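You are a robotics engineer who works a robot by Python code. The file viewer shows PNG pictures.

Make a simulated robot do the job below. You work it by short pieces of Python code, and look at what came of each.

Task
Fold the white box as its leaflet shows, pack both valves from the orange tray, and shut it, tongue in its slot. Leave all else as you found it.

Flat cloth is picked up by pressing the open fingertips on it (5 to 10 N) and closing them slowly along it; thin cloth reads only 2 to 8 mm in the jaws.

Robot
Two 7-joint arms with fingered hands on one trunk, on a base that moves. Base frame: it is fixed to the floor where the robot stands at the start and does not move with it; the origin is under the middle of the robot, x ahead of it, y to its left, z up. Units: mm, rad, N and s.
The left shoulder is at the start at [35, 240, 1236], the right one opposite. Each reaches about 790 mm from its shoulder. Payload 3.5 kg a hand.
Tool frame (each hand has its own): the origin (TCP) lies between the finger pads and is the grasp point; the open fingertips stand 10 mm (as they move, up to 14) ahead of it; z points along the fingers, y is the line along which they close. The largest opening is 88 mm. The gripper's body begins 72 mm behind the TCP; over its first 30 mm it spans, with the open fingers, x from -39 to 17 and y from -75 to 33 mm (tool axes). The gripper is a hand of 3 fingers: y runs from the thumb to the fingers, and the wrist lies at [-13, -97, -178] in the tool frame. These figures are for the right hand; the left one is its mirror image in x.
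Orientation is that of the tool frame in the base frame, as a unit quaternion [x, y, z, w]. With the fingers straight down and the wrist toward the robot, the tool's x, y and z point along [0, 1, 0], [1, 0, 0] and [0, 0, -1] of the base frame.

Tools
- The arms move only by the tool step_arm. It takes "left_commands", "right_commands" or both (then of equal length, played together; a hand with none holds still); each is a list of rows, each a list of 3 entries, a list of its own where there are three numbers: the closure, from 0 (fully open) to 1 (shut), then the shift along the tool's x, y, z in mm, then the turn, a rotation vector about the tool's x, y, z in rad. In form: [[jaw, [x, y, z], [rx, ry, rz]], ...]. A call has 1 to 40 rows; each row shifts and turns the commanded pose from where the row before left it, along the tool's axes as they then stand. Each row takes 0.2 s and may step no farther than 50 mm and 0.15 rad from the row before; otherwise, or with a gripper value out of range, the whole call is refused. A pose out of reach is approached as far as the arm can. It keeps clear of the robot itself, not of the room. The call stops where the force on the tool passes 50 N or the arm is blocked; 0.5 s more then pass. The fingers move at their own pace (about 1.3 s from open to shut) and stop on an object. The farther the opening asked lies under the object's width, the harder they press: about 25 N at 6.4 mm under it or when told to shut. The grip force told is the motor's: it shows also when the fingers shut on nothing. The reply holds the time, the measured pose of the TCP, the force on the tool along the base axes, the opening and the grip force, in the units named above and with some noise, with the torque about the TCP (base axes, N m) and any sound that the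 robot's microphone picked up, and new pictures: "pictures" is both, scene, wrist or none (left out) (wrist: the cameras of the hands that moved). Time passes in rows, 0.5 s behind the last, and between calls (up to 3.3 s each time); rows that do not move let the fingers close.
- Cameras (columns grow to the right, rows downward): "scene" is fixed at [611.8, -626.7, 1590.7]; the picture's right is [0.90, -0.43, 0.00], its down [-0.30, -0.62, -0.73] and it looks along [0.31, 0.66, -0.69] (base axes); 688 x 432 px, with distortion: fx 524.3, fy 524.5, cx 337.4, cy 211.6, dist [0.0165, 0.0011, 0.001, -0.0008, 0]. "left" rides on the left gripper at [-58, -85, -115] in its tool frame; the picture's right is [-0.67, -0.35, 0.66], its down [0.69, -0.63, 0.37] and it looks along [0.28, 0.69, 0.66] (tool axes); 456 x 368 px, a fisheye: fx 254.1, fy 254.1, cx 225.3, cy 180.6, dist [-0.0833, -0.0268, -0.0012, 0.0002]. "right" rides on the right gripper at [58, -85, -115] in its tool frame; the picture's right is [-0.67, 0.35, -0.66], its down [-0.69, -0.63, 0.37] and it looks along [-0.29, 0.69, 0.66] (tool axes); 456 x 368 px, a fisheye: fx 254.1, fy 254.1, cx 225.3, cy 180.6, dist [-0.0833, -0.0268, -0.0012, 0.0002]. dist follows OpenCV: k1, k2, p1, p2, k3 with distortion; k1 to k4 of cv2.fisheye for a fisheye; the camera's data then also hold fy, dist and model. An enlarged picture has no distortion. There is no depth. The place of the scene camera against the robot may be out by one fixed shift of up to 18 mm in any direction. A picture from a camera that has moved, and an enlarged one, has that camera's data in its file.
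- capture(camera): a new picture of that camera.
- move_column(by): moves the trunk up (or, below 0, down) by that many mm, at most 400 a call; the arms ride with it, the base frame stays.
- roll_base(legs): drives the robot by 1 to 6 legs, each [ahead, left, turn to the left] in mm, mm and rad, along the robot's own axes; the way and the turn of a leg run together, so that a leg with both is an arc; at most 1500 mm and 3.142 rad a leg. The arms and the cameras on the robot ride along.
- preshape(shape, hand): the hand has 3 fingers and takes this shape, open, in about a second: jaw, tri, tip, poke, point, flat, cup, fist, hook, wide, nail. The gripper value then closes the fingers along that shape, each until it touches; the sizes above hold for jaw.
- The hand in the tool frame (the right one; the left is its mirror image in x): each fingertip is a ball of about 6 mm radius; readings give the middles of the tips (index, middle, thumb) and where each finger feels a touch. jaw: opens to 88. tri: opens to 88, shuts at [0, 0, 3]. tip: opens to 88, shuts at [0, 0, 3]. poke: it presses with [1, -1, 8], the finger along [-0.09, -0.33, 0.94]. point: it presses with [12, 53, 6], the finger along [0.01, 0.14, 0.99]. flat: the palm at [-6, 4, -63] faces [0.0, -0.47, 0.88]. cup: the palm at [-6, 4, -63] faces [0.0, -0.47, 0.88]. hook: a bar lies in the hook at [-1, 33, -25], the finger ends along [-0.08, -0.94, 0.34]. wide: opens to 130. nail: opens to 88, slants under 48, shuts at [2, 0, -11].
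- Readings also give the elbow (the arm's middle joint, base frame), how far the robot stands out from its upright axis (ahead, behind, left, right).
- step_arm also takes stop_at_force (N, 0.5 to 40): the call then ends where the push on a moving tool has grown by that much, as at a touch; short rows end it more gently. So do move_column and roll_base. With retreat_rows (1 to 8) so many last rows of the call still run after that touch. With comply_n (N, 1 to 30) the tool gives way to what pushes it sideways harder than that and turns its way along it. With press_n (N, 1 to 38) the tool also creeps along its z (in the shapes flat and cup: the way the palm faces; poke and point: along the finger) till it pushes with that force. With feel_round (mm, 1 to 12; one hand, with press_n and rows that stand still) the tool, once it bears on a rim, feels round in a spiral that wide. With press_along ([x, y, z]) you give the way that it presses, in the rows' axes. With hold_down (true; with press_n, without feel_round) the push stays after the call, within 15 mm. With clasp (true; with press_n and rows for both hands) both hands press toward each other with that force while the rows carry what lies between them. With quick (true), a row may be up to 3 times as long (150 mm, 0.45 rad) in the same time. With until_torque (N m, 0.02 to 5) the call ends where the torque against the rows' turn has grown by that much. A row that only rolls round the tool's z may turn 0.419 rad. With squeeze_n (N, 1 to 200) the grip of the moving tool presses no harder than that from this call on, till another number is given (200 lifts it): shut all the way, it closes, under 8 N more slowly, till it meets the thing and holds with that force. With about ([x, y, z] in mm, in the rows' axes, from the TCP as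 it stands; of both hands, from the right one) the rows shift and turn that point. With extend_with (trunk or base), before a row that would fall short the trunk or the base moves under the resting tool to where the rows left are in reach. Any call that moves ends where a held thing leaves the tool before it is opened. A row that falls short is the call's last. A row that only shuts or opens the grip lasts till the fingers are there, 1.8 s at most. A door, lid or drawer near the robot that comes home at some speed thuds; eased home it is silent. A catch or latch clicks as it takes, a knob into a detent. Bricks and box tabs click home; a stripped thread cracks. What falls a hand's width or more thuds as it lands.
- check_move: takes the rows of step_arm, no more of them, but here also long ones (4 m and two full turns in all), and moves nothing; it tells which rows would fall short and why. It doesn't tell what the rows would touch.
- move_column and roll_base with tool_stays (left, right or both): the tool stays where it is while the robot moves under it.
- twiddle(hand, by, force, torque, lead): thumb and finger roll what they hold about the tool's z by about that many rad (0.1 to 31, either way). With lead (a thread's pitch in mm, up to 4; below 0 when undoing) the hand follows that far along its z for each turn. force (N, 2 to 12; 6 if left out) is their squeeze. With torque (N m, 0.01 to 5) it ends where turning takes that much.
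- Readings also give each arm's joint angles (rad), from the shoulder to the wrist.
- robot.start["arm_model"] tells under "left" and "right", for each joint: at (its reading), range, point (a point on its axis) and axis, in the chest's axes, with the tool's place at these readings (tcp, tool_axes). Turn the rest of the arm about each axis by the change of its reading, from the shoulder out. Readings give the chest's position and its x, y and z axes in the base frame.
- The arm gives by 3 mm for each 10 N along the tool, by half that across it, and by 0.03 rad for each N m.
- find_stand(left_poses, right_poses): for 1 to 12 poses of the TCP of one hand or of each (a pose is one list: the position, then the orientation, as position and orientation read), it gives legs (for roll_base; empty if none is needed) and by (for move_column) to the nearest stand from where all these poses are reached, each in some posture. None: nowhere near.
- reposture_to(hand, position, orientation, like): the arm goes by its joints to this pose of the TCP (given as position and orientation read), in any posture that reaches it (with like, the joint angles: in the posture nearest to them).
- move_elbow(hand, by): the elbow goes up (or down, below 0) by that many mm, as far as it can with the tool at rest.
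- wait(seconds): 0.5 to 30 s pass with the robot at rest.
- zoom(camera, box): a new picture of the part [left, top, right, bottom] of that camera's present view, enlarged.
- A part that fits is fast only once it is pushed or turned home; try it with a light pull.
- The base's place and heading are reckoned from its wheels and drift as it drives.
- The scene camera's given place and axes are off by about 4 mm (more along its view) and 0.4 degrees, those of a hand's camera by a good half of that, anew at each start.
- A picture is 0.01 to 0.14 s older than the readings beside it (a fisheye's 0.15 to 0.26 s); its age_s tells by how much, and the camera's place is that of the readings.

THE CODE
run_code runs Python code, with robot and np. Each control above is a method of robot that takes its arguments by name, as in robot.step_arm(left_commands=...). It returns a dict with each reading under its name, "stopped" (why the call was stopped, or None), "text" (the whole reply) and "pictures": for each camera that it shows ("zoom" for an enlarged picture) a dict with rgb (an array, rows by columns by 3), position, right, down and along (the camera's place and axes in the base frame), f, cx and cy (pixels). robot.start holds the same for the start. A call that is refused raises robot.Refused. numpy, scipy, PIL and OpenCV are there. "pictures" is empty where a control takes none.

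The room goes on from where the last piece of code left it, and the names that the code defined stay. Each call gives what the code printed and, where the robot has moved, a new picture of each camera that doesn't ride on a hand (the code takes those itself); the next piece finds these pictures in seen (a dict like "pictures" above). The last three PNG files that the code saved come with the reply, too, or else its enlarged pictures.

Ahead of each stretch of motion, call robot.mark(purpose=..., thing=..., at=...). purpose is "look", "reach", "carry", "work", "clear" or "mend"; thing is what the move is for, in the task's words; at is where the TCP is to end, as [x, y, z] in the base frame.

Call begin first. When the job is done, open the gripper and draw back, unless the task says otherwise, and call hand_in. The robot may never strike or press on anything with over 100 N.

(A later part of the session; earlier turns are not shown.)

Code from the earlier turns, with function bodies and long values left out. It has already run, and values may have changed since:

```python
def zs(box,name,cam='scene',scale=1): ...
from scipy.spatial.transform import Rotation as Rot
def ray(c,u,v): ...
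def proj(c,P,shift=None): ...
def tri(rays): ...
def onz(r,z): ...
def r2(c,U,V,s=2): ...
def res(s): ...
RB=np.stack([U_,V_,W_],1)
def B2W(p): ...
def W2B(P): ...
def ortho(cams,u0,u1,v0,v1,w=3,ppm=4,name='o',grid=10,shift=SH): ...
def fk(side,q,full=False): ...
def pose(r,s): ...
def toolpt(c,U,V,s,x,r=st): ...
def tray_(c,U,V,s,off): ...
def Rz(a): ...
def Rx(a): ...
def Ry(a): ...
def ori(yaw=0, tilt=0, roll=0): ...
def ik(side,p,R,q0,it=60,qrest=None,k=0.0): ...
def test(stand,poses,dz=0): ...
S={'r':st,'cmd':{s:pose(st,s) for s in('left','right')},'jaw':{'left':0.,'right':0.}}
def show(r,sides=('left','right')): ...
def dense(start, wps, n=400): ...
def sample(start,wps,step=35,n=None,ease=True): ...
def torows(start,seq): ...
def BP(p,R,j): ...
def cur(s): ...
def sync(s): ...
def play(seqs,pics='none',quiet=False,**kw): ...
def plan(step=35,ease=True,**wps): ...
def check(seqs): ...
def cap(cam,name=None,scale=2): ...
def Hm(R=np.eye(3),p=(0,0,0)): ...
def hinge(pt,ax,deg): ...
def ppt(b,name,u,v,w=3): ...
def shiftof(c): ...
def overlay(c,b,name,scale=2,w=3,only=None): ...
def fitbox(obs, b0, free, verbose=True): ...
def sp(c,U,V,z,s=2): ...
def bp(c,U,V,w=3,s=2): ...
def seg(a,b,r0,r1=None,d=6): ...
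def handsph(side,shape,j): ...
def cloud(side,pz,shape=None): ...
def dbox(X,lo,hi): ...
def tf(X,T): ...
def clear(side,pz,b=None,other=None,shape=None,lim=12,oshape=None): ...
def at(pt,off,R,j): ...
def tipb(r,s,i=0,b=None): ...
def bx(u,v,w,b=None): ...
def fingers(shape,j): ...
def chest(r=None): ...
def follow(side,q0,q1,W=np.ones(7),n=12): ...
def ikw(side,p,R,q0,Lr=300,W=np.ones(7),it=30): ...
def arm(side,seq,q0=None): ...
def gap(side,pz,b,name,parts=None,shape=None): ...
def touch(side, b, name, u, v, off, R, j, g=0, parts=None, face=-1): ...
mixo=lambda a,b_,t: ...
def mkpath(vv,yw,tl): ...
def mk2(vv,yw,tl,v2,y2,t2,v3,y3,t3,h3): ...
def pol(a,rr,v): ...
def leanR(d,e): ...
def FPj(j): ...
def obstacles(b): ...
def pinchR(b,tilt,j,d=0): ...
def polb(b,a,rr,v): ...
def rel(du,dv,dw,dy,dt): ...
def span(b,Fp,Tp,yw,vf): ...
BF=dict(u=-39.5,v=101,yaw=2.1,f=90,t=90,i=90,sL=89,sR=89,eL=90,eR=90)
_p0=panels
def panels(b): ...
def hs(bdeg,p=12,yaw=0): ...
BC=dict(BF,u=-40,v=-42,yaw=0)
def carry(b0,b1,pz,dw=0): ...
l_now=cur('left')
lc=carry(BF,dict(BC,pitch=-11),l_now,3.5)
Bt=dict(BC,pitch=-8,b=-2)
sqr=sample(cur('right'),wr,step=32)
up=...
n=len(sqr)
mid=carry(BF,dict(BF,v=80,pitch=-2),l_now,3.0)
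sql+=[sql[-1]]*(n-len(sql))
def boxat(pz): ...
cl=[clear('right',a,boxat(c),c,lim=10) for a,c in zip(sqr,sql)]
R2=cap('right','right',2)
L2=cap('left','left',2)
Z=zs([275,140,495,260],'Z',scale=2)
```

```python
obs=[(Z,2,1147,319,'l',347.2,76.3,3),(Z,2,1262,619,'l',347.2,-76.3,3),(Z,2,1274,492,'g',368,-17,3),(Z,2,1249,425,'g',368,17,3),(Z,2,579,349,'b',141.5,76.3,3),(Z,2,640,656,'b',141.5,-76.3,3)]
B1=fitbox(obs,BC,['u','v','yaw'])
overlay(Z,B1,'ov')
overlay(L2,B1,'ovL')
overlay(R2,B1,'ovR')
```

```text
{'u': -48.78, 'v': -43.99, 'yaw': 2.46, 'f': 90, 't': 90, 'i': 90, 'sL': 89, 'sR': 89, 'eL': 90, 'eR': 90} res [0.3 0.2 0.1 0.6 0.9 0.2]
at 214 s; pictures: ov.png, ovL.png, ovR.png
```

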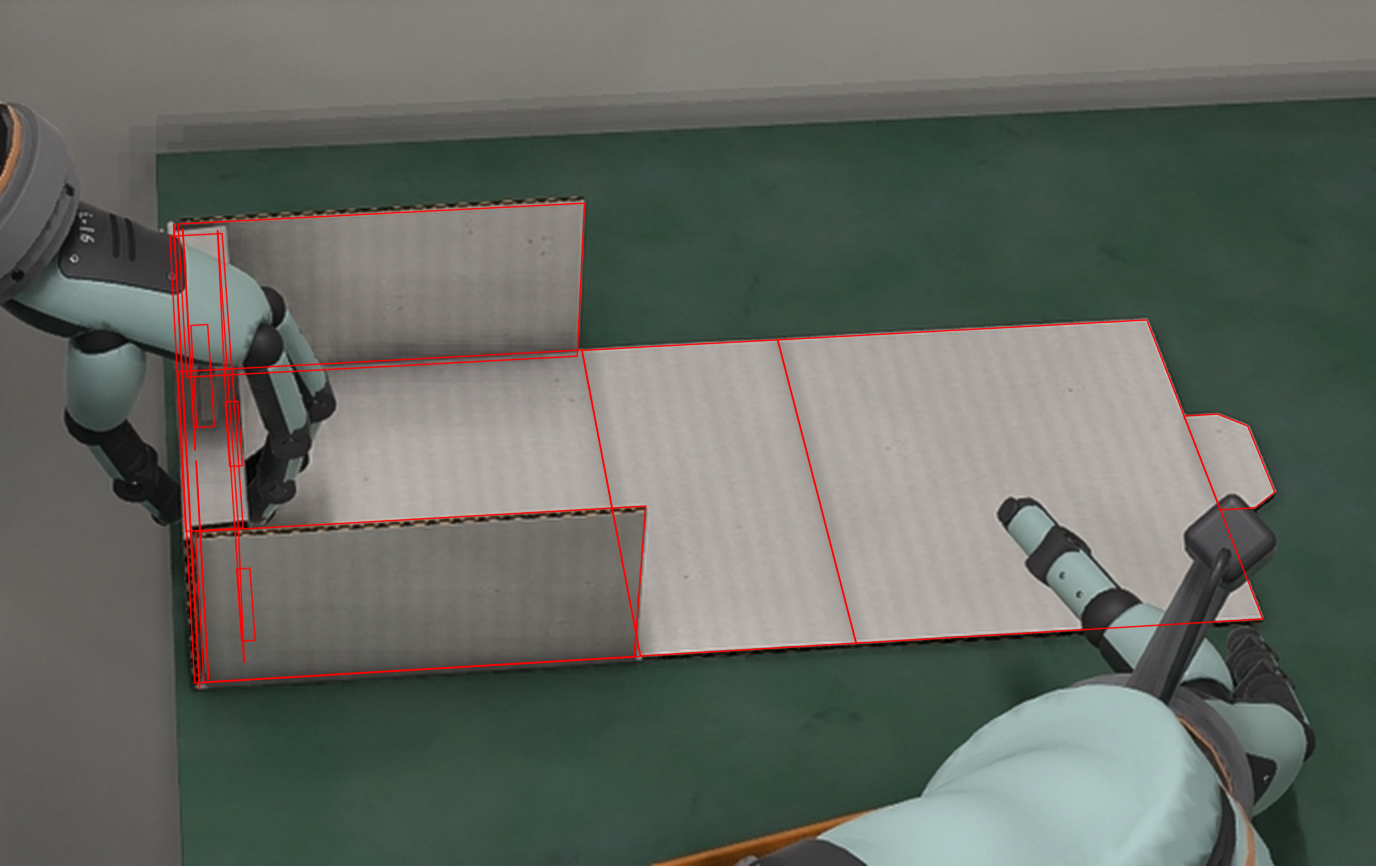

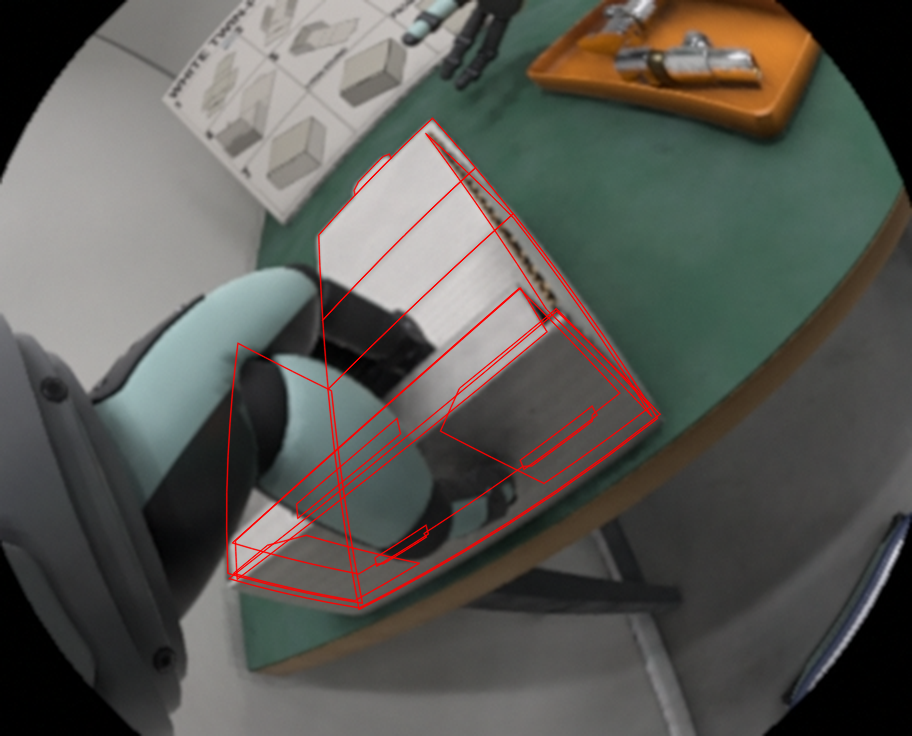

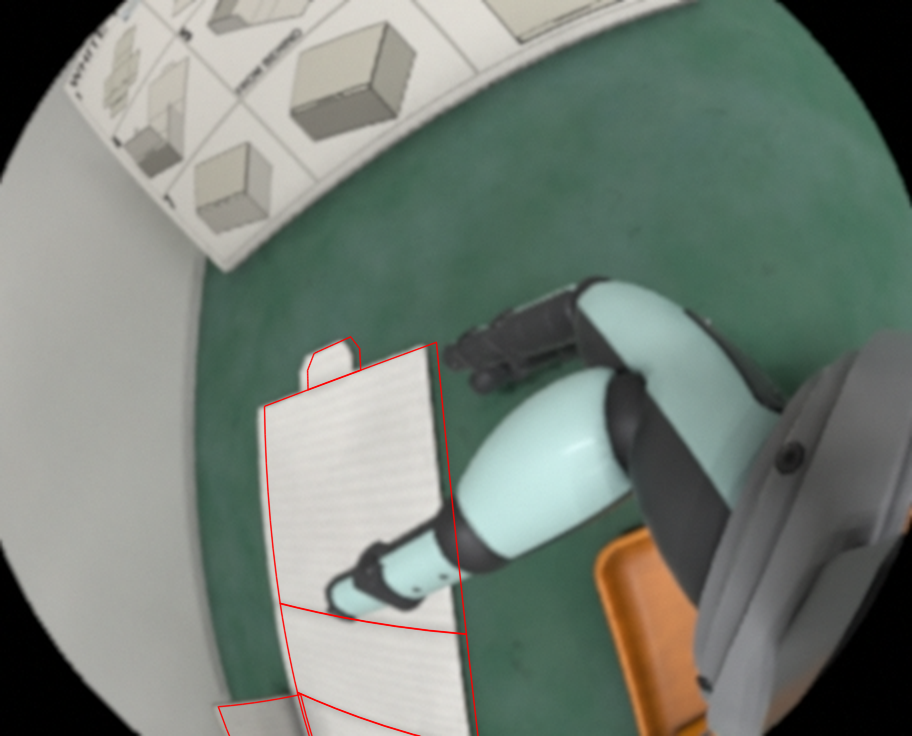

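```python
sync('left')
L0=cur('left')
def tiltL(p,du=0,dw=0):
    b=dict(B1,pitch=-p,u=B1['u']+du,w=dw)
    return carry(B1,b,L0)
wl=[tiltL(6,3,5),tiltL(16,12,8)]
sq=plan(step=14,left=wl)
print(len(sq['left'])); arm('left',sq['left']); check(sq)
print(W2B(wl[-1][0]), clear('left',wl[-1],dict(B1,pitch=-10,u=B1['u']+12,w=8),other=cur('right')))
print(S['jaw'])
```

```text
8
left elbow max v 14 min w 132 end [-462.9   14.   131.8] wrist max v -70 end [-193.5  -72.4  182.5] err 0 q [0.29, 0.29, -0.69, 1.88, 0.22, -1.11, 0.89]
every row is in reach
left fingertips at the last pose, as now bent (base frame): [[910.0, 95.0, 871.0], [916.0, 109.0, 871.0], [887.0, 106.0, 864.0]]
[-40.9 -71.9  49. ] middle-i:-8 index-i:-7 thumb-f:-3 index-t:-3 thumb-eR:1 middle-t:4 index-eR:5 middle-f:7 index-f:8 middle-eR:11
{'left': 0.85, 'right': 0.0}
at 214 s; pictures: scene
```

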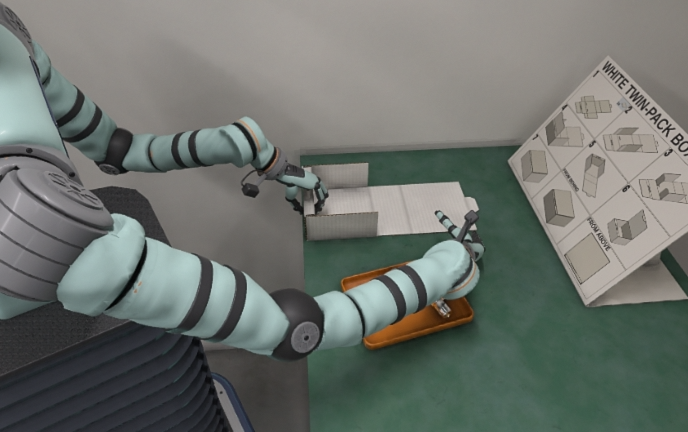

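```python
robot.mark(purpose='work',thing='white box',at=wl[-1][0].tolist())
r=play(sq)
Z=zs([275,120,495,260],'Z',scale=2)
R2=cap('right','right',2)
L2=cap('left','left',2)
```

```text
t 215.8 stopped: None
left tcp [-41.7 -72.5  47.9] F [ 0.   0.  -0.6] T [-0.01, 0.06, 0.03] w 20.5 ff 16.1 elbow [-462.7   11.3  131.6]
   tips [[-24.8, -75.6, 50.8], [-26.4, -61.1, 49.7], [-52.8, -74.3, 42.6]] q [0.276, 0.283, -0.691, 1.888, 0.215, -1.114, 0.888]
  > left_touch: [[-5.0, 10.9, 3.1], [10.6, 13.2, 3.1], [0.7, -8.2, 1.0]]
  > left joints allow a turn about the tool's z of: [1.047, -0.524]
  > stops so far: 1
at 216 s; pictures: scene, Z.png, right.png, left.png
```

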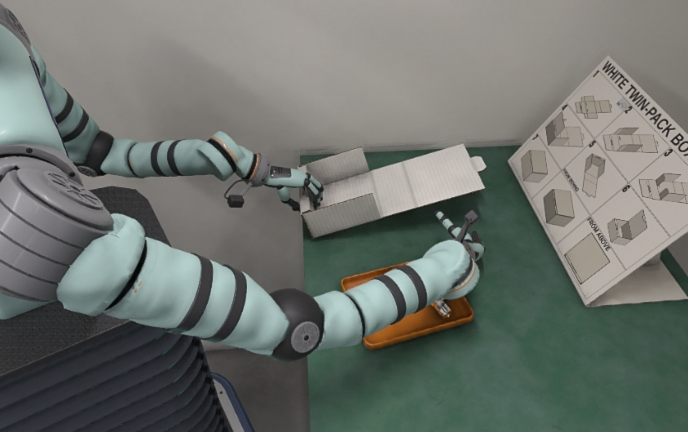

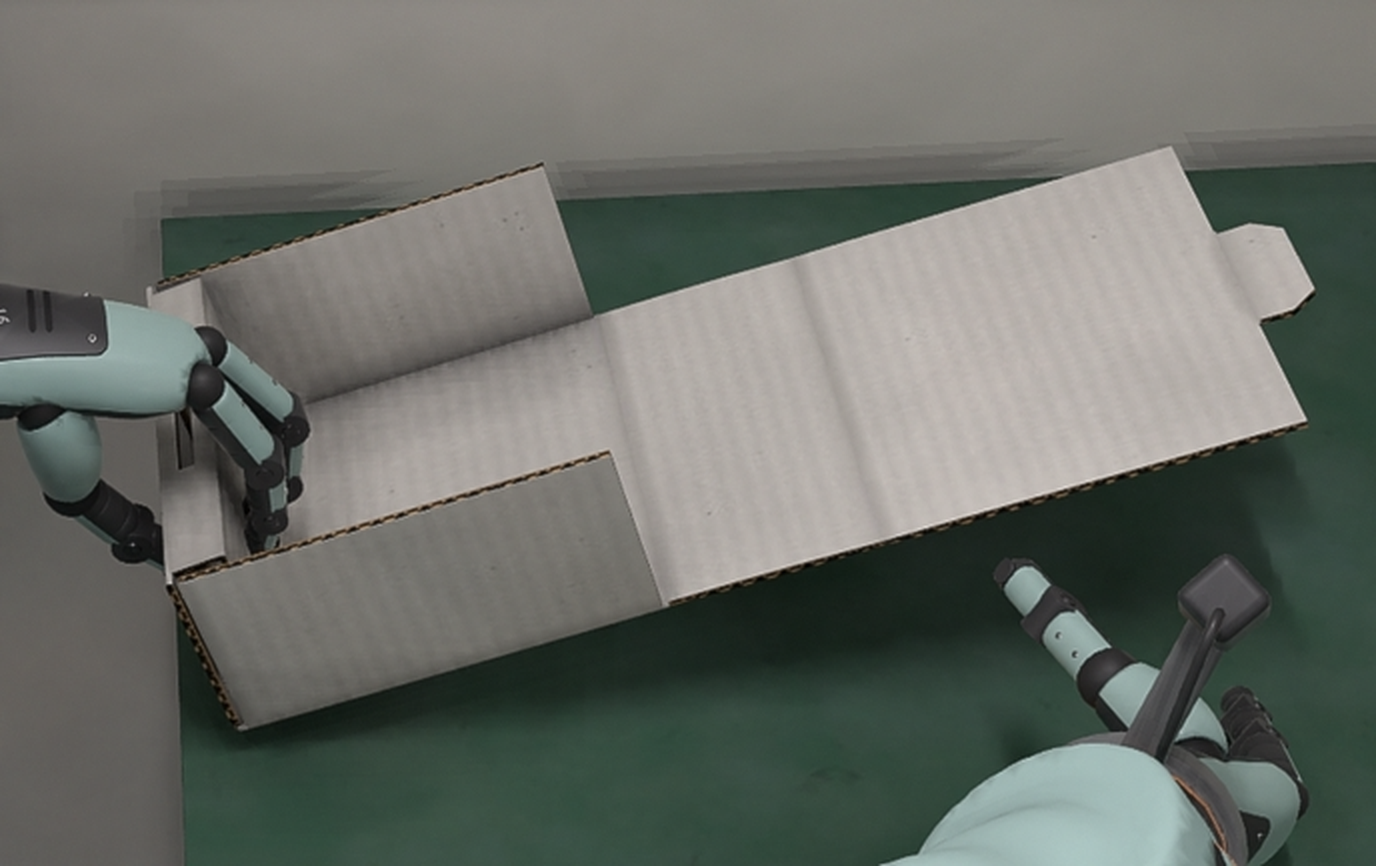

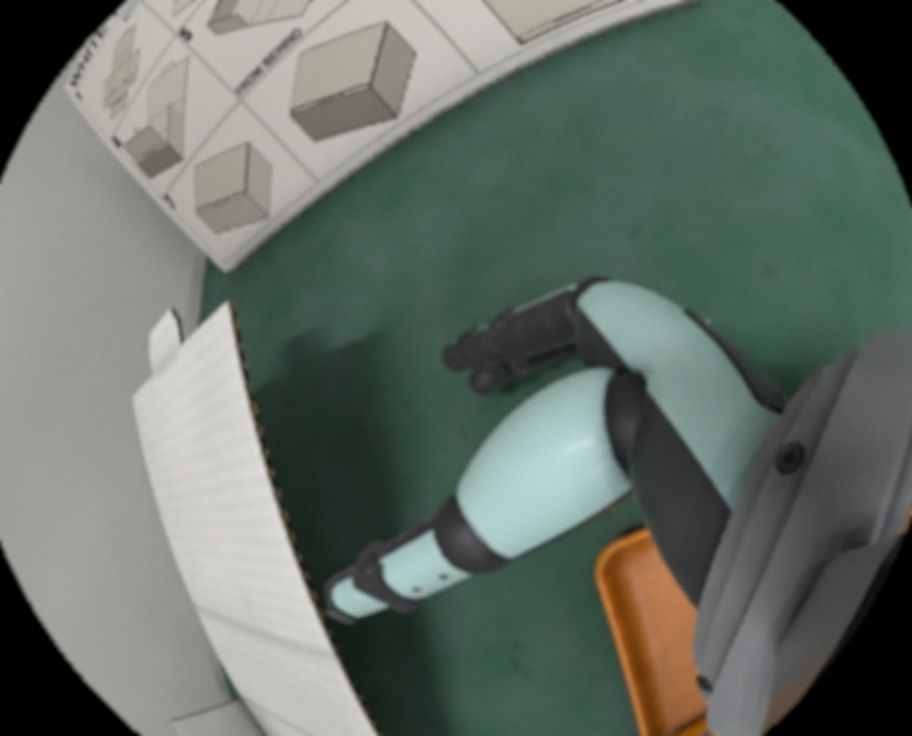

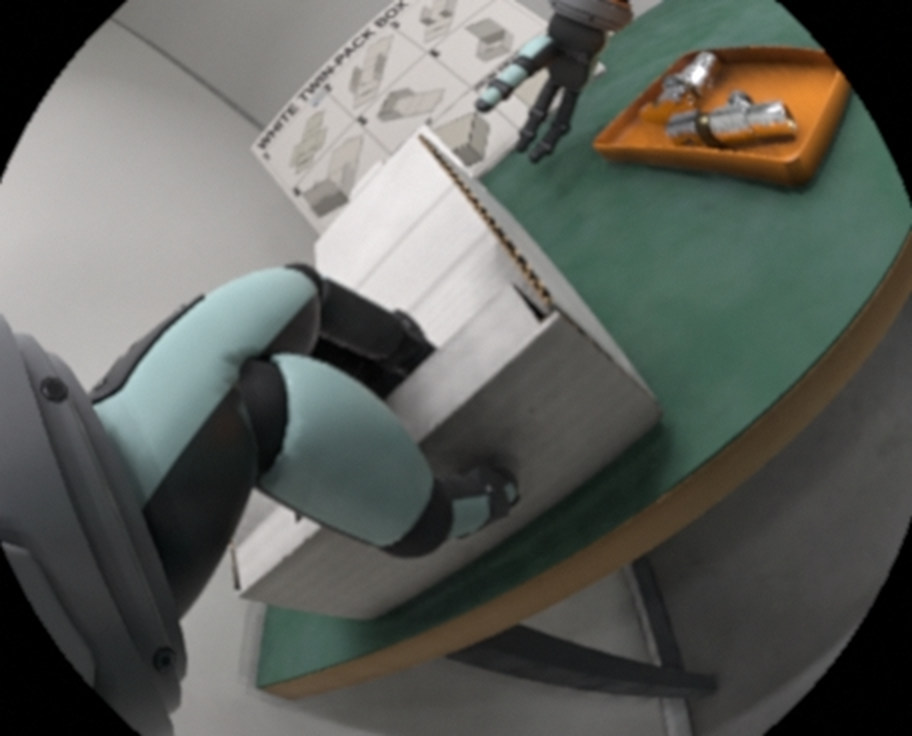

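```python
_p00=_p0
def _p0(b):
    o=_p00(b)
    if b.get('roll',0):
        T0=o['base'][0]; T1=T0@Hm(Rx(b['roll']),(0,0,0)); D=T1@np.linalg.inv(T0)
        o={k:(D@T,ol) for k,(T,ol) in o.items()}
    return o
obs=[(Z,2,1171,147,'l',347.2,76.3,3),(Z,2,1306,421,'l',347.2,-76.3,3),(Z,2,1314,288,'g',368,-17,3),(Z,2,1283,228,'g',368,17,3),(Z,2,594,317,'b',141.5,76.3,3),(Z,2,668,602,'b',141.5,-76.3,3),
(Z,2,543,166,'sL',139.7,144.8,3),(Z,2,609,451,'sR',139.7,-144.8,3),(Z,2,176,575,'sR',0,-144.8,3),
(R2,2,228,302,'l',347.2,-76.3,3),(R2,2,133,399,'l',347.2,76.3,3)]
B2=fitbox(obs,dict(B1,pitch=-16,w=8,u=-37),['u','v','w','yaw','pitch','roll','b'])
overlay(Z,B2,'ov')
print([ppt(B2,'l',u,-76.3).round(1) for u in (212,260,300,347)])
for nm in ['pre','ins']:
    p=globals()[nm]; print(nm,W2B(p[0]),clear('right',p,B2))
print(len(up), [W2B(p[0]).round(0) for p in up])
```

```text
{'u': -36.9, 'v': -42.09, 'yaw': 4.17, 'f': 90, 't': 90, 'i': 90, 'sL': 89, 'sR': 89, 'eL': 90, 'eR': 90, 'pitch': -16.33, 'w': 3.96, 'roll': -2.16, 'b': -0.58} res [1.7 1.1 1.8 2.  1.2 0.7 0.9 0.7 1.  1.9 2.8]
[array([ 170.1, -103.3,   68.5]), array([ 216.2, -100. ,   81.6]), array([254.6, -97.2,  92.4]), array([299.7, -93.9, 105.2])]
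pre [ 245.7 -146.    59.7] 
ins [ 245.7 -102.    52.7] thumb-l:-1 middle-table:6
6 [array([ 246., -102.,   53.]), array([ 247., -102.,   92.]), array([ 226., -102.,  138.]), array([ 211., -100.,  158.]), array([ 160., -100.,  183.]), array([ 102., -100.,  192.])]
at 216 s; pictures: ov.png
```

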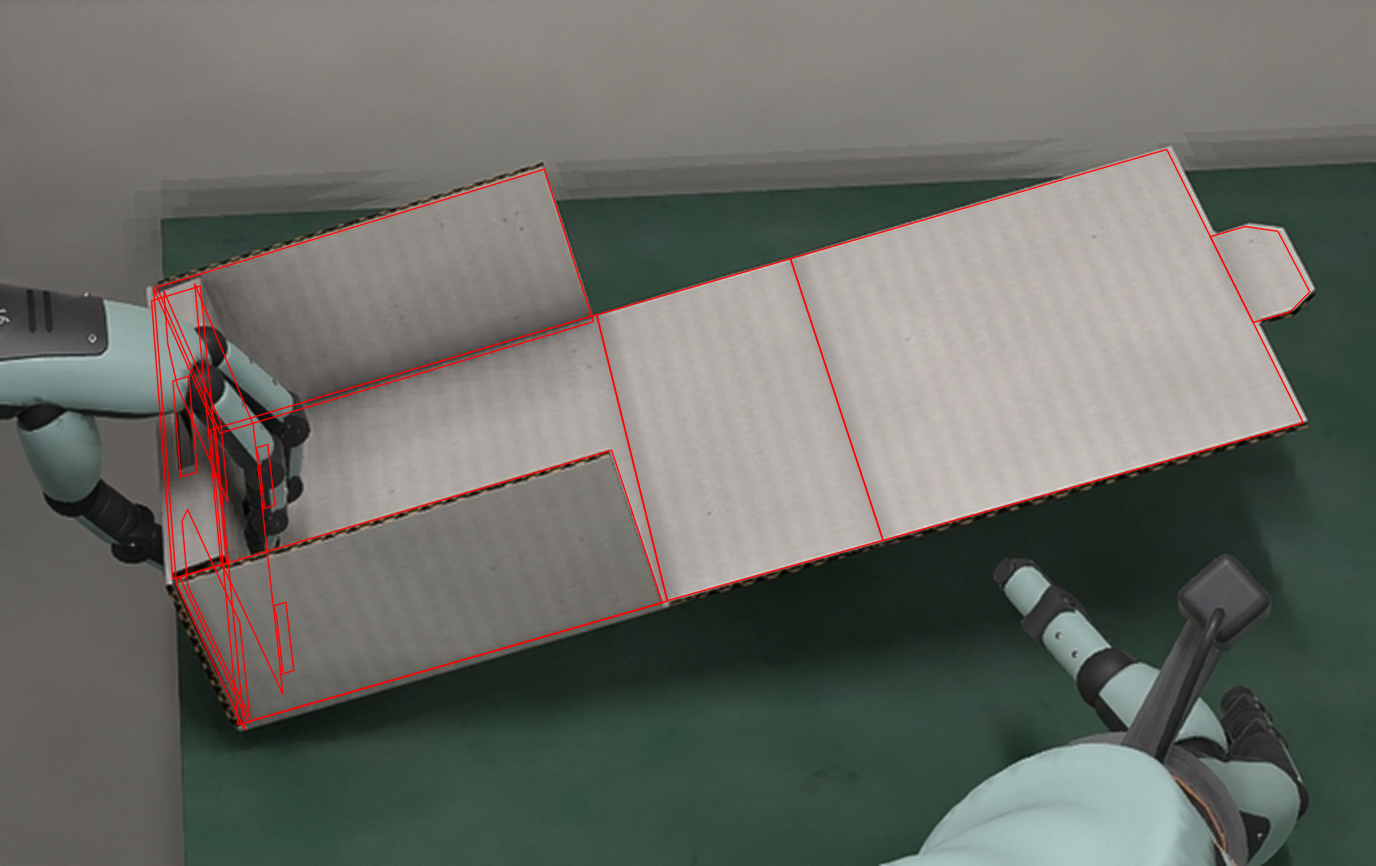

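```python
def lidpose(b,pu,pv,xb=0,p=8,j=1.0,de=0,dn=0):
    T=panels(b)['l'][0]
    return at(ppt(b,'l',pu+de,pv,1.5+dn),(0,0,2.5),T[:3,:3]@hs(xb,p),j)
B3=dict(B2,u=-38,v=-43,w=0,yaw=3.0,pitch=0,roll=0,b=0)
def mixb(a,b,t,**kw):
    o={k:a.get(k,0)*(1-t)+b.get(k,0)*t for k in set(a)|set(b)}; o.update(kw); return o
for p in (-10,0,10):
  for xb in (0,8):
    g=lidpose(B2,316,-52,xb,p,0.15); g0=lidpose(B2,316,-105,xb+6,p,0.1)
    path=[g0,g]+[lidpose(mixb(B2,B3,t,b=bb),316,-52,xb*(1-t),p) for t,bb in ((.5,18),(1,42),(1,66),(1,90))]
    sq=plan(step=30,right=path)
    print('p',p,'xb',xb,'|',clear('right',g,B2),'|',clear('right',path[-1],dict(B3,b=90),other=cur('left')))
    arm('right',sq['right'])
print(robot.start['arm_model']['right'])
```

```text
Traceback (most recent call last):
  File "code72", line 11, in <module>
    path=[g0,g]+[lidpose(mixb(B2,B3,t,b=bb),316,-52,xb*(1-t),p) for t,bb in ((.5,18),(1,42),(1,66),(1,90))]
                         ~~~~^^^^^^^^^^^^^^
TypeError: mixb() got multiple values for argument 'b'
at 216 s; pictures: none, as the robot has not moved
```

```python
def mixb(A_,B_,t,**kw):
    o={k:A_.get(k,0)*(1-t)+B_.get(k,0)*t for k in set(A_)|set(B_)}; o.update(kw); return o
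for p in (-10,0,10):
  for xb in (0,8):
    g=lidpose(B2,316,-52,xb,p,0.15); g0=lidpose(B2,316,-105,xb+6,p,0.1)
    path=[g0,g]+[lidpose(mixb(B2,B3,t,b=bb),316,-52,xb*(1-t),p) for t,bb in ((.5,18),(1,42),(1,66),(1,90))]
    sq=plan(step=30,right=path)
    print('p',p,'xb',xb,'|',clear('right',g,B2),'|',clear('right',path[-1],dict(B3,b=90),other=cur('left')))
    arm('right',plan(step=30,right=path[:2])['right'])
    arm('right',sq['right'])
print([j['range'] for j in robot.start['arm_model']['right']['joints']] if 'joints' in robot.start['arm_model']['right'] else robot.start['arm_model']['right'])
```

```text
p -10 xb 0 |  | thumb-l:-5 middle-l:-4 index-l:-4
right elbow max v -368 min w 209 end [ -22.5 -368.1  300. ] wrist max v -248 end [ 210.7 -248.3  182.2] err 0 q [1.12, 0.23, -0.09, 0.19, 1.6, -0.83, 1.65]
right elbow max v -379 min w 141 end [-146.1 -503.3  140.8] wrist max v -250 end [  18.4 -267.8  132.1] err 0 q [0.36, 0.28, -0.43, 1.49, 0.7, 0.09, 1.3]
p -10 xb 8 |  | thumb-l:-5 middle-l:-4 index-l:-4
right elbow max v -387 min w 209 end [ -33.7 -387.3  264.8] wrist max v -249 end [ 200.5 -249.2  171.7] err 0 q [0.99, 0.24, -0.13, 0.42, 1.52, -0.75, 1.64]
right elbow max v -388 min w 141 end [-146.  -503.3  140.9] wrist max v -249 end [  18.4 -267.8  132.1] err 0 q [0.36, 0.28, -0.43, 1.49, 0.71, 0.09, 1.3]
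p 0 xb 0 |  | thumb-l:-5 index-l:-4 middle-l:-4
right elbow max v -373 min w 210 end [ -20.4 -373.   299.1] wrist max v -251 end [ 215.6 -251.   189.4] err 30 q [1.36, 0.2, -0.18, 0.03, 1.9, -0.99, 1.32]
right elbow max v -332 min w 209 end [ -60.2 -353.4  254.7] wrist max v -200 end [ 110.5 -226.8   61.2] err 149 q [0.99, 0.04, 0.37, 0.03, 2.67, -1.09, -0.79]
p 0 xb 8 |  | thumb-l:-5 index-l:-4 middle-l:-4
right elbow max v -365 min w 212 end [ -21.1 -365.9  304.9] wrist max v -250 end [ 212.3 -250.1  183.7] err 20 q [1.02, 0.29, -0.29, 0.42, 1.68, -0.9, 1.64]
right elbow max v -356 min w 138 end [-151.1 -503.2  138.5] wrist max v -250 end [  18.7 -272.7  163.2] err 22 q [0.34, 0.27, -0.36, 1.6, 0.44, -0.21, 1.58]
p 10 xb 0 |  | thumb-l:-5 index-l:-4 middle-l:-4
right elbow max v -361 min w 212 end [ -31.9 -385.9  268.4] wrist max v -242 end [ 231.5 -282.1  219.4] err 137 q [1.4, 0.36, 0.49, 0.03, 1.11, -1.02, 1.33]
right elbow max v -362 min w 200 end [ -46.2 -362.2  265.7] wrist max v -225 end [ 132.3 -225.    87.1] err 189 q [1.05, 0.06, 0.83, 0.03, 1.98, -0.94, -0.77]
p 10 xb 8 |  | thumb-l:-5 index-l:-4 middle-l:-4
right elbow max v -398 min w 214 end [ -40.8 -471.7  223.2] wrist max v -250 end [ 138.3 -249.7  188. ] err 143 q [1.04, 0.35, -0.45, 0.44, 1.92, -1.1, 1.62]
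right elbow max v -370 min w 155 end [-121.2 -520.   154.6] wrist max v -254 end [  18.7 -272.2  194.7] err 43 q [0.4, 0.38, -0.45, 1.69, 0.26, -0.45, 1.93]
{'at': [0.62483, -0.21014, 0.15551, 2.09666, 0.71977, -2.52078, 0.88366], 'range': [[-1.15192, 2.96706], [-0.40143, 2.56563], [-2.56563, 2.56563], [0.03491, 2.51327], [-2.86234, 2.86234], [-2.86234, 2.86234], [-3.00197, 3.00197]], 'point': [[37.2, -173.7, 1.0], [48.8, -240.0, 4.6], [95.1, -216.7, -69.4], [227.5, -161.7, -226.7], [295.8, -164.9, -159.4], [387.7, -186.2, 10.6], [423.4, -186.2, -31.3]], 'axis': [[-0.0006, -0.9555, 0.295], [-0.8098, -0.1726, -0.5608], [0.5123, 0.2577, -0.8192], [0.157, -0.9659, -0.2057], [0.473, -0.1093, 0.8743], [0.8337, -0.5497, 0.0523], [0.6477, 0.0, -0.7619]], 'slides': [False, False, False, False, False, False, False], 'tcp': [494.9, -173.5, -161.3], 'tool_axes': [[0.0005, 1.0, 0.0004], [0.9983, -0.0006, 0.0588], [0.0588, 0.0004, -0.9983]]}
at 216 s; pictures: none, as the robot has not moved
```

```python
for pu,p,xb in ((280,0,8),(270,0,6),(265,4,8),(280,-4,6)):
    g=lidpose(B2,pu,-54,xb,p,0.15); g0=lidpose(B2,pu,-100,xb+8,p,0.1)
    path=[g0,g]+[lidpose(mixb(B2,B3,t,b=bb),pu,-54,xb*(1-t),p) for t,bb in ((.5,18),(1,42),(1,66),(1,90))]
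    sq=plan(step=30,right=path)
    print('pu',pu,'p',p,'xb',xb,'|',clear('right',g,B2,lim=30),'|',clear('right',path[-1],dict(B3,b=90),other=cur('left'),lim=45))
    s1=plan(step=20,right=path[:2])['right']
    print([clear('right',q,B2) for q in s1])
    arm('right',s1)
    arm('right',sq['right'])
```

```text
pu 280 p 0 xb 8 | index-l:24 thumb-l:29 middle-table:29 | thumb-l:-5 index-l:-5 middle-l:-5 palm-l:42
['', '', '', '', '', '', '', '', '', '']
right elbow max v -409 min w 209 end [ -38.5 -408.5  245.5] wrist max v -256 end [ 194.8 -256.4  174.7] err 0 q [0.91, 0.27, -0.21, 0.61, 1.52, -0.92, 1.74]
right elbow max v -411 min w 137 end [-154.5 -503.8  137. ] wrist max v -258 end [  18.8 -274.7  127.2] err 0 q [0.33, 0.26, -0.39, 1.49, 0.69, -0.07, 1.26]
pu 270 p 0 xb 6 | index-l:24 middle-table:26 thumb-l:29 | thumb-l:-5 index-l:-5 middle-l:-5 palm-l:42 middle-b:43
['', '', '', '', '', '', '', '', '', '']
right elbow max v -416 min w 206 end [ -42.7 -416.   236.6] wrist max v -257 end [ 188.2 -256.9  173.7] err 0 q [0.87, 0.28, -0.22, 0.68, 1.51, -0.95, 1.83]
right elbow max v -419 min w 138 end [-151.6 -505.2  138.3] wrist max v -258 end [  18.8 -274.7  117.3] err 0 q [0.34, 0.27, -0.42, 1.45, 0.73, -0.03, 1.22]
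pu 265 p 4 xb 8 | index-l:23 middle-table:26 thumb-l:29 | thumb-l:-5 index-l:-4 middle-l:-4 middle-b:38 palm-l:41 middle-sR:44
['', '', '', '', '', '', '', '', '']
right elbow max v -414 min w 206 end [ -39.8 -413.8  241.3] wrist max v -257 end [ 192.  -257.   175.7] err 0 q [0.89, 0.28, -0.23, 0.65, 1.54, -0.99, 1.76]
right elbow max v -414 min w 136 end [-157.3 -502.   135.8] wrist max v -257 end [  18.8 -275.2  124.9] err 0 q [0.32, 0.25, -0.38, 1.48, 0.65, -0.14, 1.28]
pu 280 p -4 xb 6 | index-l:25 middle-table:28 thumb-l:29 | thumb-l:-5 middle-l:-4 index-l:-4 palm-l:42
['', '', '', '', '', '', '', '', '', '', '']
right elbow max v -415 min w 207 end [ -44.6 -415.2  234.7] wrist max v -256 end [ 186.  -255.8  171.7] err 0 q [0.86, 0.27, -0.21, 0.69, 1.47, -0.88, 1.86]
right elbow max v -416 min w 141 end [-145.2 -507.9  141.3] wrist max v -256 end [  18.7 -273.4  114.7] err 0 q [0.35, 0.3, -0.46, 1.44, 0.77, 0.07, 1.2]
at 216 s; pictures: none, as the robot has not moved
```

```python
PU,PV=280,-54
g0=lidpose(B2,PU,-100,16,0,0.12); g=lidpose(B2,PU,PV,8,0,0.45)
sq=plan(step=22,right=[g0,g]); 
print([clear('right',q,B2) for q in sq['right']])
sq['right'].append((g[0],g[1],1.0))
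check(sq)
robot.mark(purpose='reach',thing='white box lid',at=g[0].tolist())
r=play(sq,squeeze_n=18)
show(r,('left',))
Z=zs([275,120,495,260],'Z',scale=2)
R2=cap('right','right',2)
L2=cap('left','left',2)
```

```text
['', '', '', '', '', '', '', '', '']
every row is in reach
right fingertips at the last pose, as now bent (base frame): [[1170.0, -16.0, 864.0], [1158.0, -12.0, 856.0], [1129.0, 0.0, 950.0]]
  off right [-0.9  2.8 -1.9] 0.1
t 220.3 stopped: None
right tcp [233.6 -76.1  82.9] F [-0.3  1.   0.8] T [0.01, 0.0, -0.01] w 0.1 ff 18.1 elbow [ -40.8 -408.6  245.4]
   tips [[240.1, -71.4, 80.9], [226.5, -74.7, 76.1], [231.7, -74.0, 90.0]] q [0.901, 0.271, -0.204, 0.623, 1.508, -0.922, 1.756]
  > left_touch: [[-5.0, 11.7, 2.8], [10.1, 12.6, 2.5], [0.1, -8.2, 1.0]]
  > right_touch: [[4.8, 1.4, 3.4], [-8.5, -0.5, 3.1], [0.3, -3.0, 3.2]]
  > right joints allow a turn about the tool's z of: [0.175, -0.524]
  > stops so far: 1
t 220.3 stopped: None
left tcp [-40.6 -71.9  47.5] F [-0.8  0.3 -0.3] T [0.01, 0.09, -0.03] w 20.5 ff 16.1 elbow [-462.7   11.3  131.6]
   tips [[-23.8, -75.0, 50.4], [-25.3, -60.5, 49.3], [-51.7, -73.7, 42.2]] q [0.276, 0.283, -0.691, 1.887, 0.215, -1.112, 0.888]
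  > left_touch: [[-5.0, 11.7, 2.8], [10.1, 12.6, 2.5], [0.1, -8.2, 1.0]]
  > right_touch: [[4.8, 1.4, 3.4], [-8.5, -0.5, 3.1], [0.3, -3.0, 3.2]]
  > right joints allow a turn about the tool's z of: [0.175, -0.524]
  > stops so far: 1
at 220 s; pictures: scene, Z.png, right.png, left.png
```

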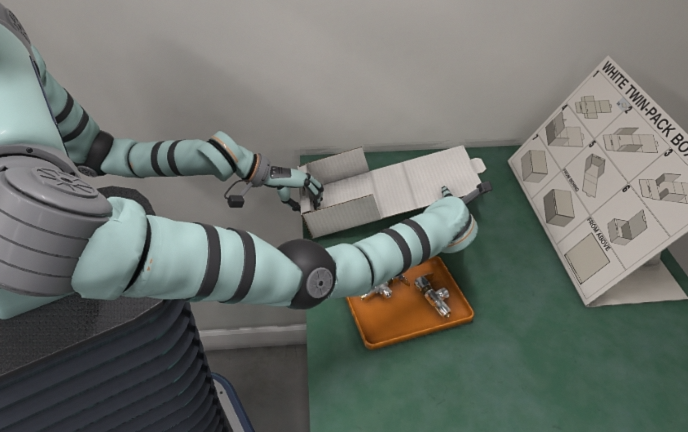

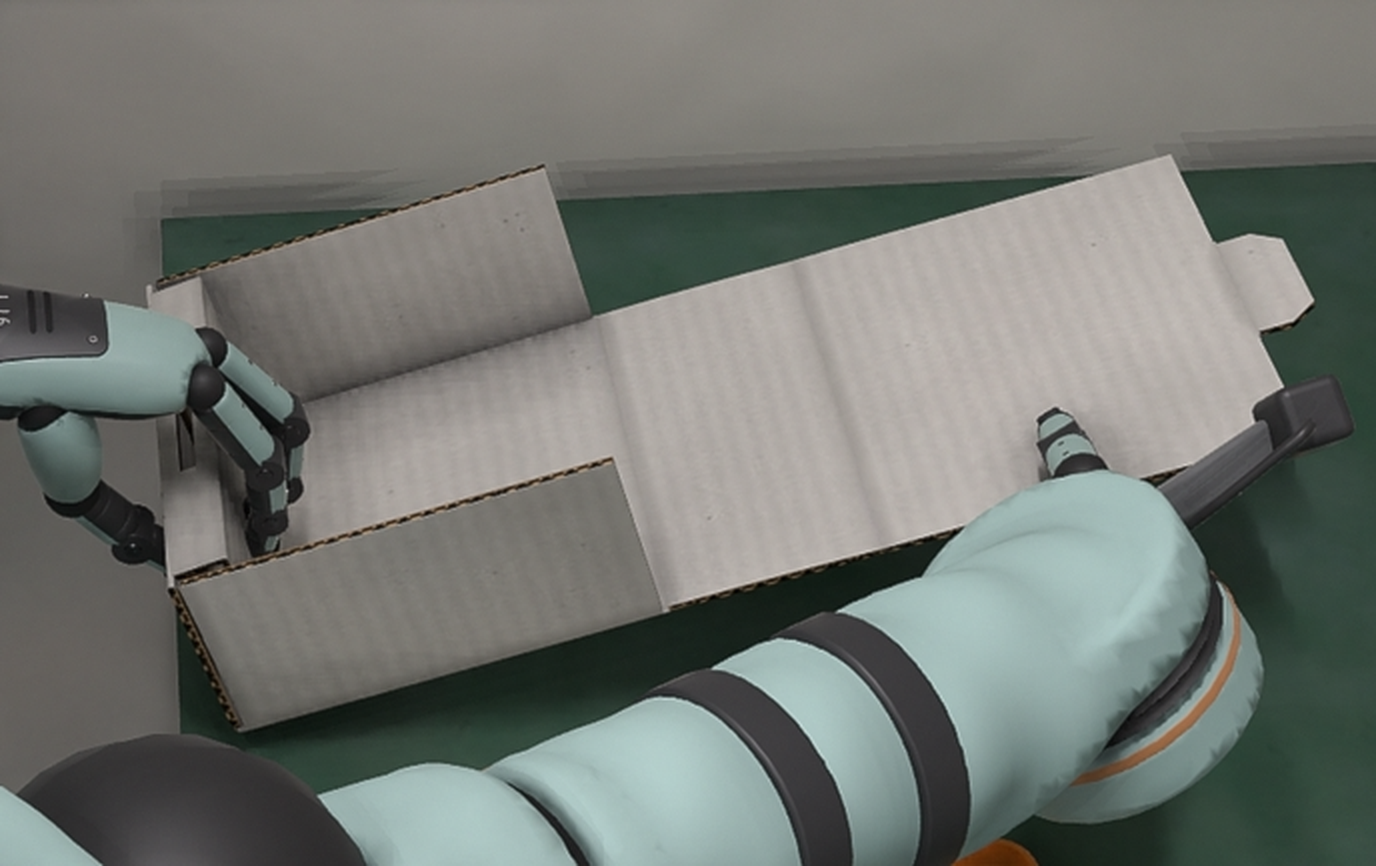

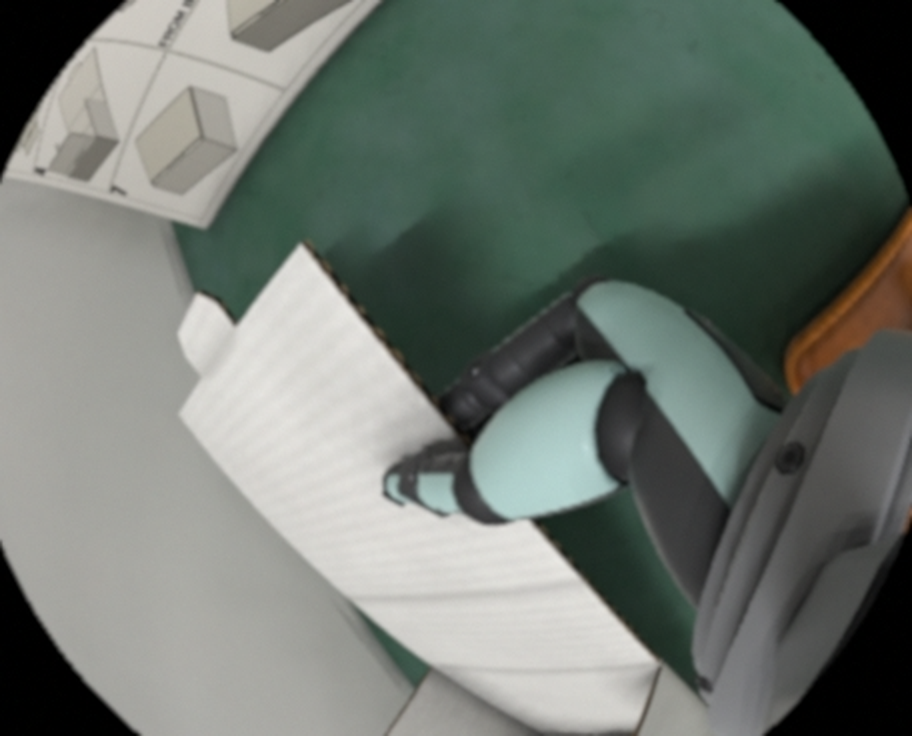

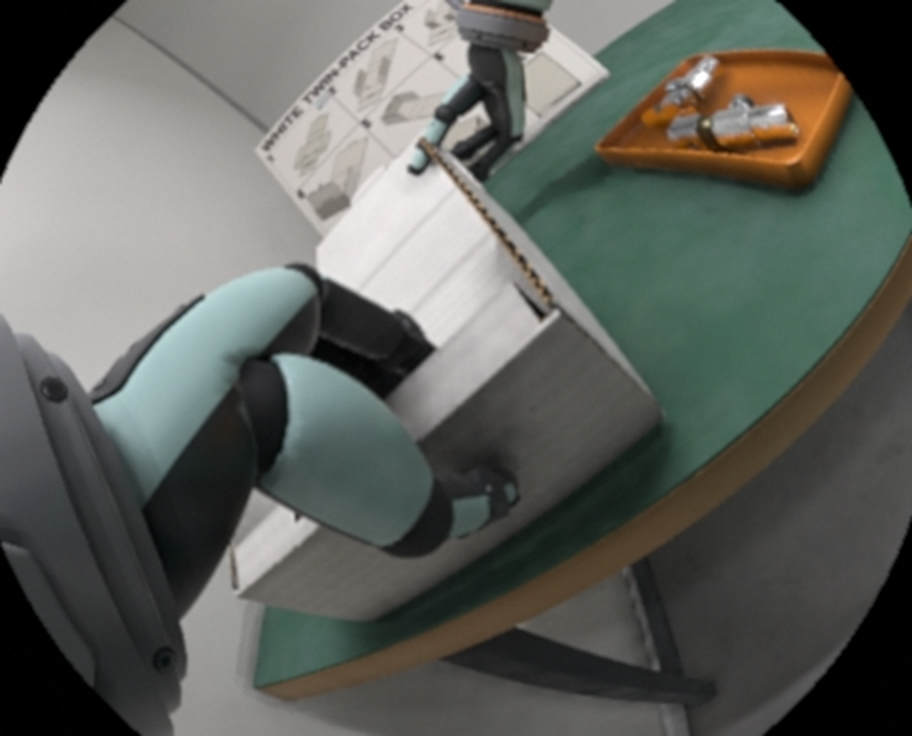

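```python
def ss(x): x=np.clip(x,0,1); return x*x*(3-2*x)
def lerp(p0,p1,t):
    dR=Rot.from_matrix(p0[1].T@p1[1]).as_rotvec()
    return (p0[0]*(1-t)+p1[0]*t,p0[1]@Rot.from_rotvec(dR*t).as_matrix(),p0[2]*(1-t)+p1[2]*t)
Lc=cur('left'); Lf=carry(B1,B3,L0,dw=0.3); Lf=(Lf[0],RB@Rz(3)@Ry(7)@Rz(-3)@RB.T@Lf[1],Lf[2])
print(W2B(Lc[0]),W2B(Lf[0]),(RB.T@Lf[1])[:,2])
n=18; x=np.arange(1,n+1)/n; a=.2; vm=1/(1-a)
xs=np.where(x<a,vm*x*x/(2*a),np.where(x>1-a,1-vm*(1-x)**2/(2*a),vm*(x-a/2)))
sl_,sr_=[],[]
for s_ in xs:
    t=np.sin(min(1,s_/0.5)*np.pi/2)
    bb=mixb(B2,B3,t,b=-0.6+90.6*s_)
    sl_.append(lerp(Lc,Lf,t)); sr_.append(lidpose(bb,PU,PV,8*(1-ss(s_/0.6)),0,1.0,de=-1.5*ss(s_/0.2)))
sq={'left':sl_,'right':sr_}
print([W2B(q[0]).round(0).tolist() for q in sr_])
arm('left',sl_);arm('right',sr_);check(sq)
```

```text
[-40.9 -71.9  49. ] [-30.3 -70.3  41.2] [-0.1 -0.  -1. ]
[[235.0, -79.0, 84.0], [235.0, -79.0, 83.0], [234.0, -80.0, 80.0], [232.0, -81.0, 78.0], [230.0, -83.0, 77.0], [226.0, -84.0, 78.0], [220.0, -85.0, 82.0], [213.0, -86.0, 88.0], [204.0, -87.0, 98.0], [192.0, -88.0, 108.0], [180.0, -88.0, 117.0], [167.0, -89.0, 124.0], [153.0, -90.0, 130.0], [139.0, -90.0, 135.0], [125.0, -91.0, 137.0], [115.0, -92.0, 138.0], [108.0, -92.0, 138.0], [106.0, -92.0, 138.0]]
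left elbow max v 20 min w 132 end [-384.    20.5  158.6] wrist max v -69 end [-118.8  -68.9  223.7] err 0 q [0.53, 0.21, -0.66, 1.69, 0.69, -1.63, 1.0]
right elbow max v -409 min w 137 end [-154.3 -503.8  137. ] wrist max v -257 end [  18.8 -274.7  125.8] err 0 q [0.33, 0.26, -0.39, 1.48, 0.7, -0.07, 1.25]
every row is in reach
left fingertips at the last pose, as now bent (base frame): [[921.0, 92.0, 857.0], [926.0, 106.0, 857.0], [895.0, 104.0, 860.0]]
right fingertips at the last pose, as now bent (base frame): [[1029.0, 31.0, 963.0], [1028.0, 30.0, 949.0], [1018.0, 33.0, 959.0]]
at 220 s; pictures: scene
```

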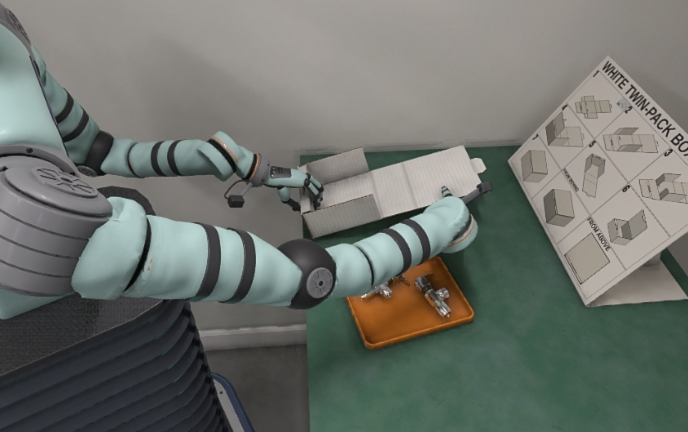

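```python
ZV0=zs([345,250,480,352],'ZV0',scale=2)
LV0=robot.zoom(camera='left',box=[295,10,425,110])['pictures']['zoom']
robot.mark(purpose='work',thing='white box back wall',at=sr_[-1][0].tolist())
r=play(sq)
Z=zs([275,100,495,260],'Z',scale=2)
R2=cap('right','right',2)
L2=cap('left','left',2)
```

```text
t 224.4 stopped: None
left tcp [-31.3 -71.   40.8] F [-1.  -1.4  1.3] T [0.05, -0.04, -0.07] w 19.5 ff 15.9 elbow [-384.9   27.8  162.2]
   tips [[-16.8, -74.2, 39.0], [-16.6, -59.7, 37.1], [-44.8, -73.2, 39.0]] q [0.548, 0.239, -0.696, 1.703, 0.698, -1.616, 1.028]
right tcp [104.7 -90.4 139.1] F [ 0.9  1.5 -0.8] T [-0.05, -0.03, -0.03] w 0.1 ff 18.2 elbow [-158.4 -502.6  139.8]
   tips [[107.0, -87.2, 145.2], [108.3, -87.5, 129.9], [98.8, -89.2, 138.5]] q [0.325, 0.255, -0.386, 1.494, 0.71, -0.08, 1.234]
  > left_touch: [[-5.0, 11.3, 1.7], [9.1, 13.2, 3.1], [-0.5, -9.0, 1.0]]
  > right_touch: [[6.5, -0.1, 2.4], [-10.3, 1.0, 2.5], [0.5, -3.0, 1.5]]
  > left joints allow a turn about the tool's z of: [2.269, -0.873]
  > right joints allow a turn about the tool's z of: [1.92, -1.396]
  > stops so far: 1
at 224 s; pictures: scene, Z.png, right.png, left.png
```

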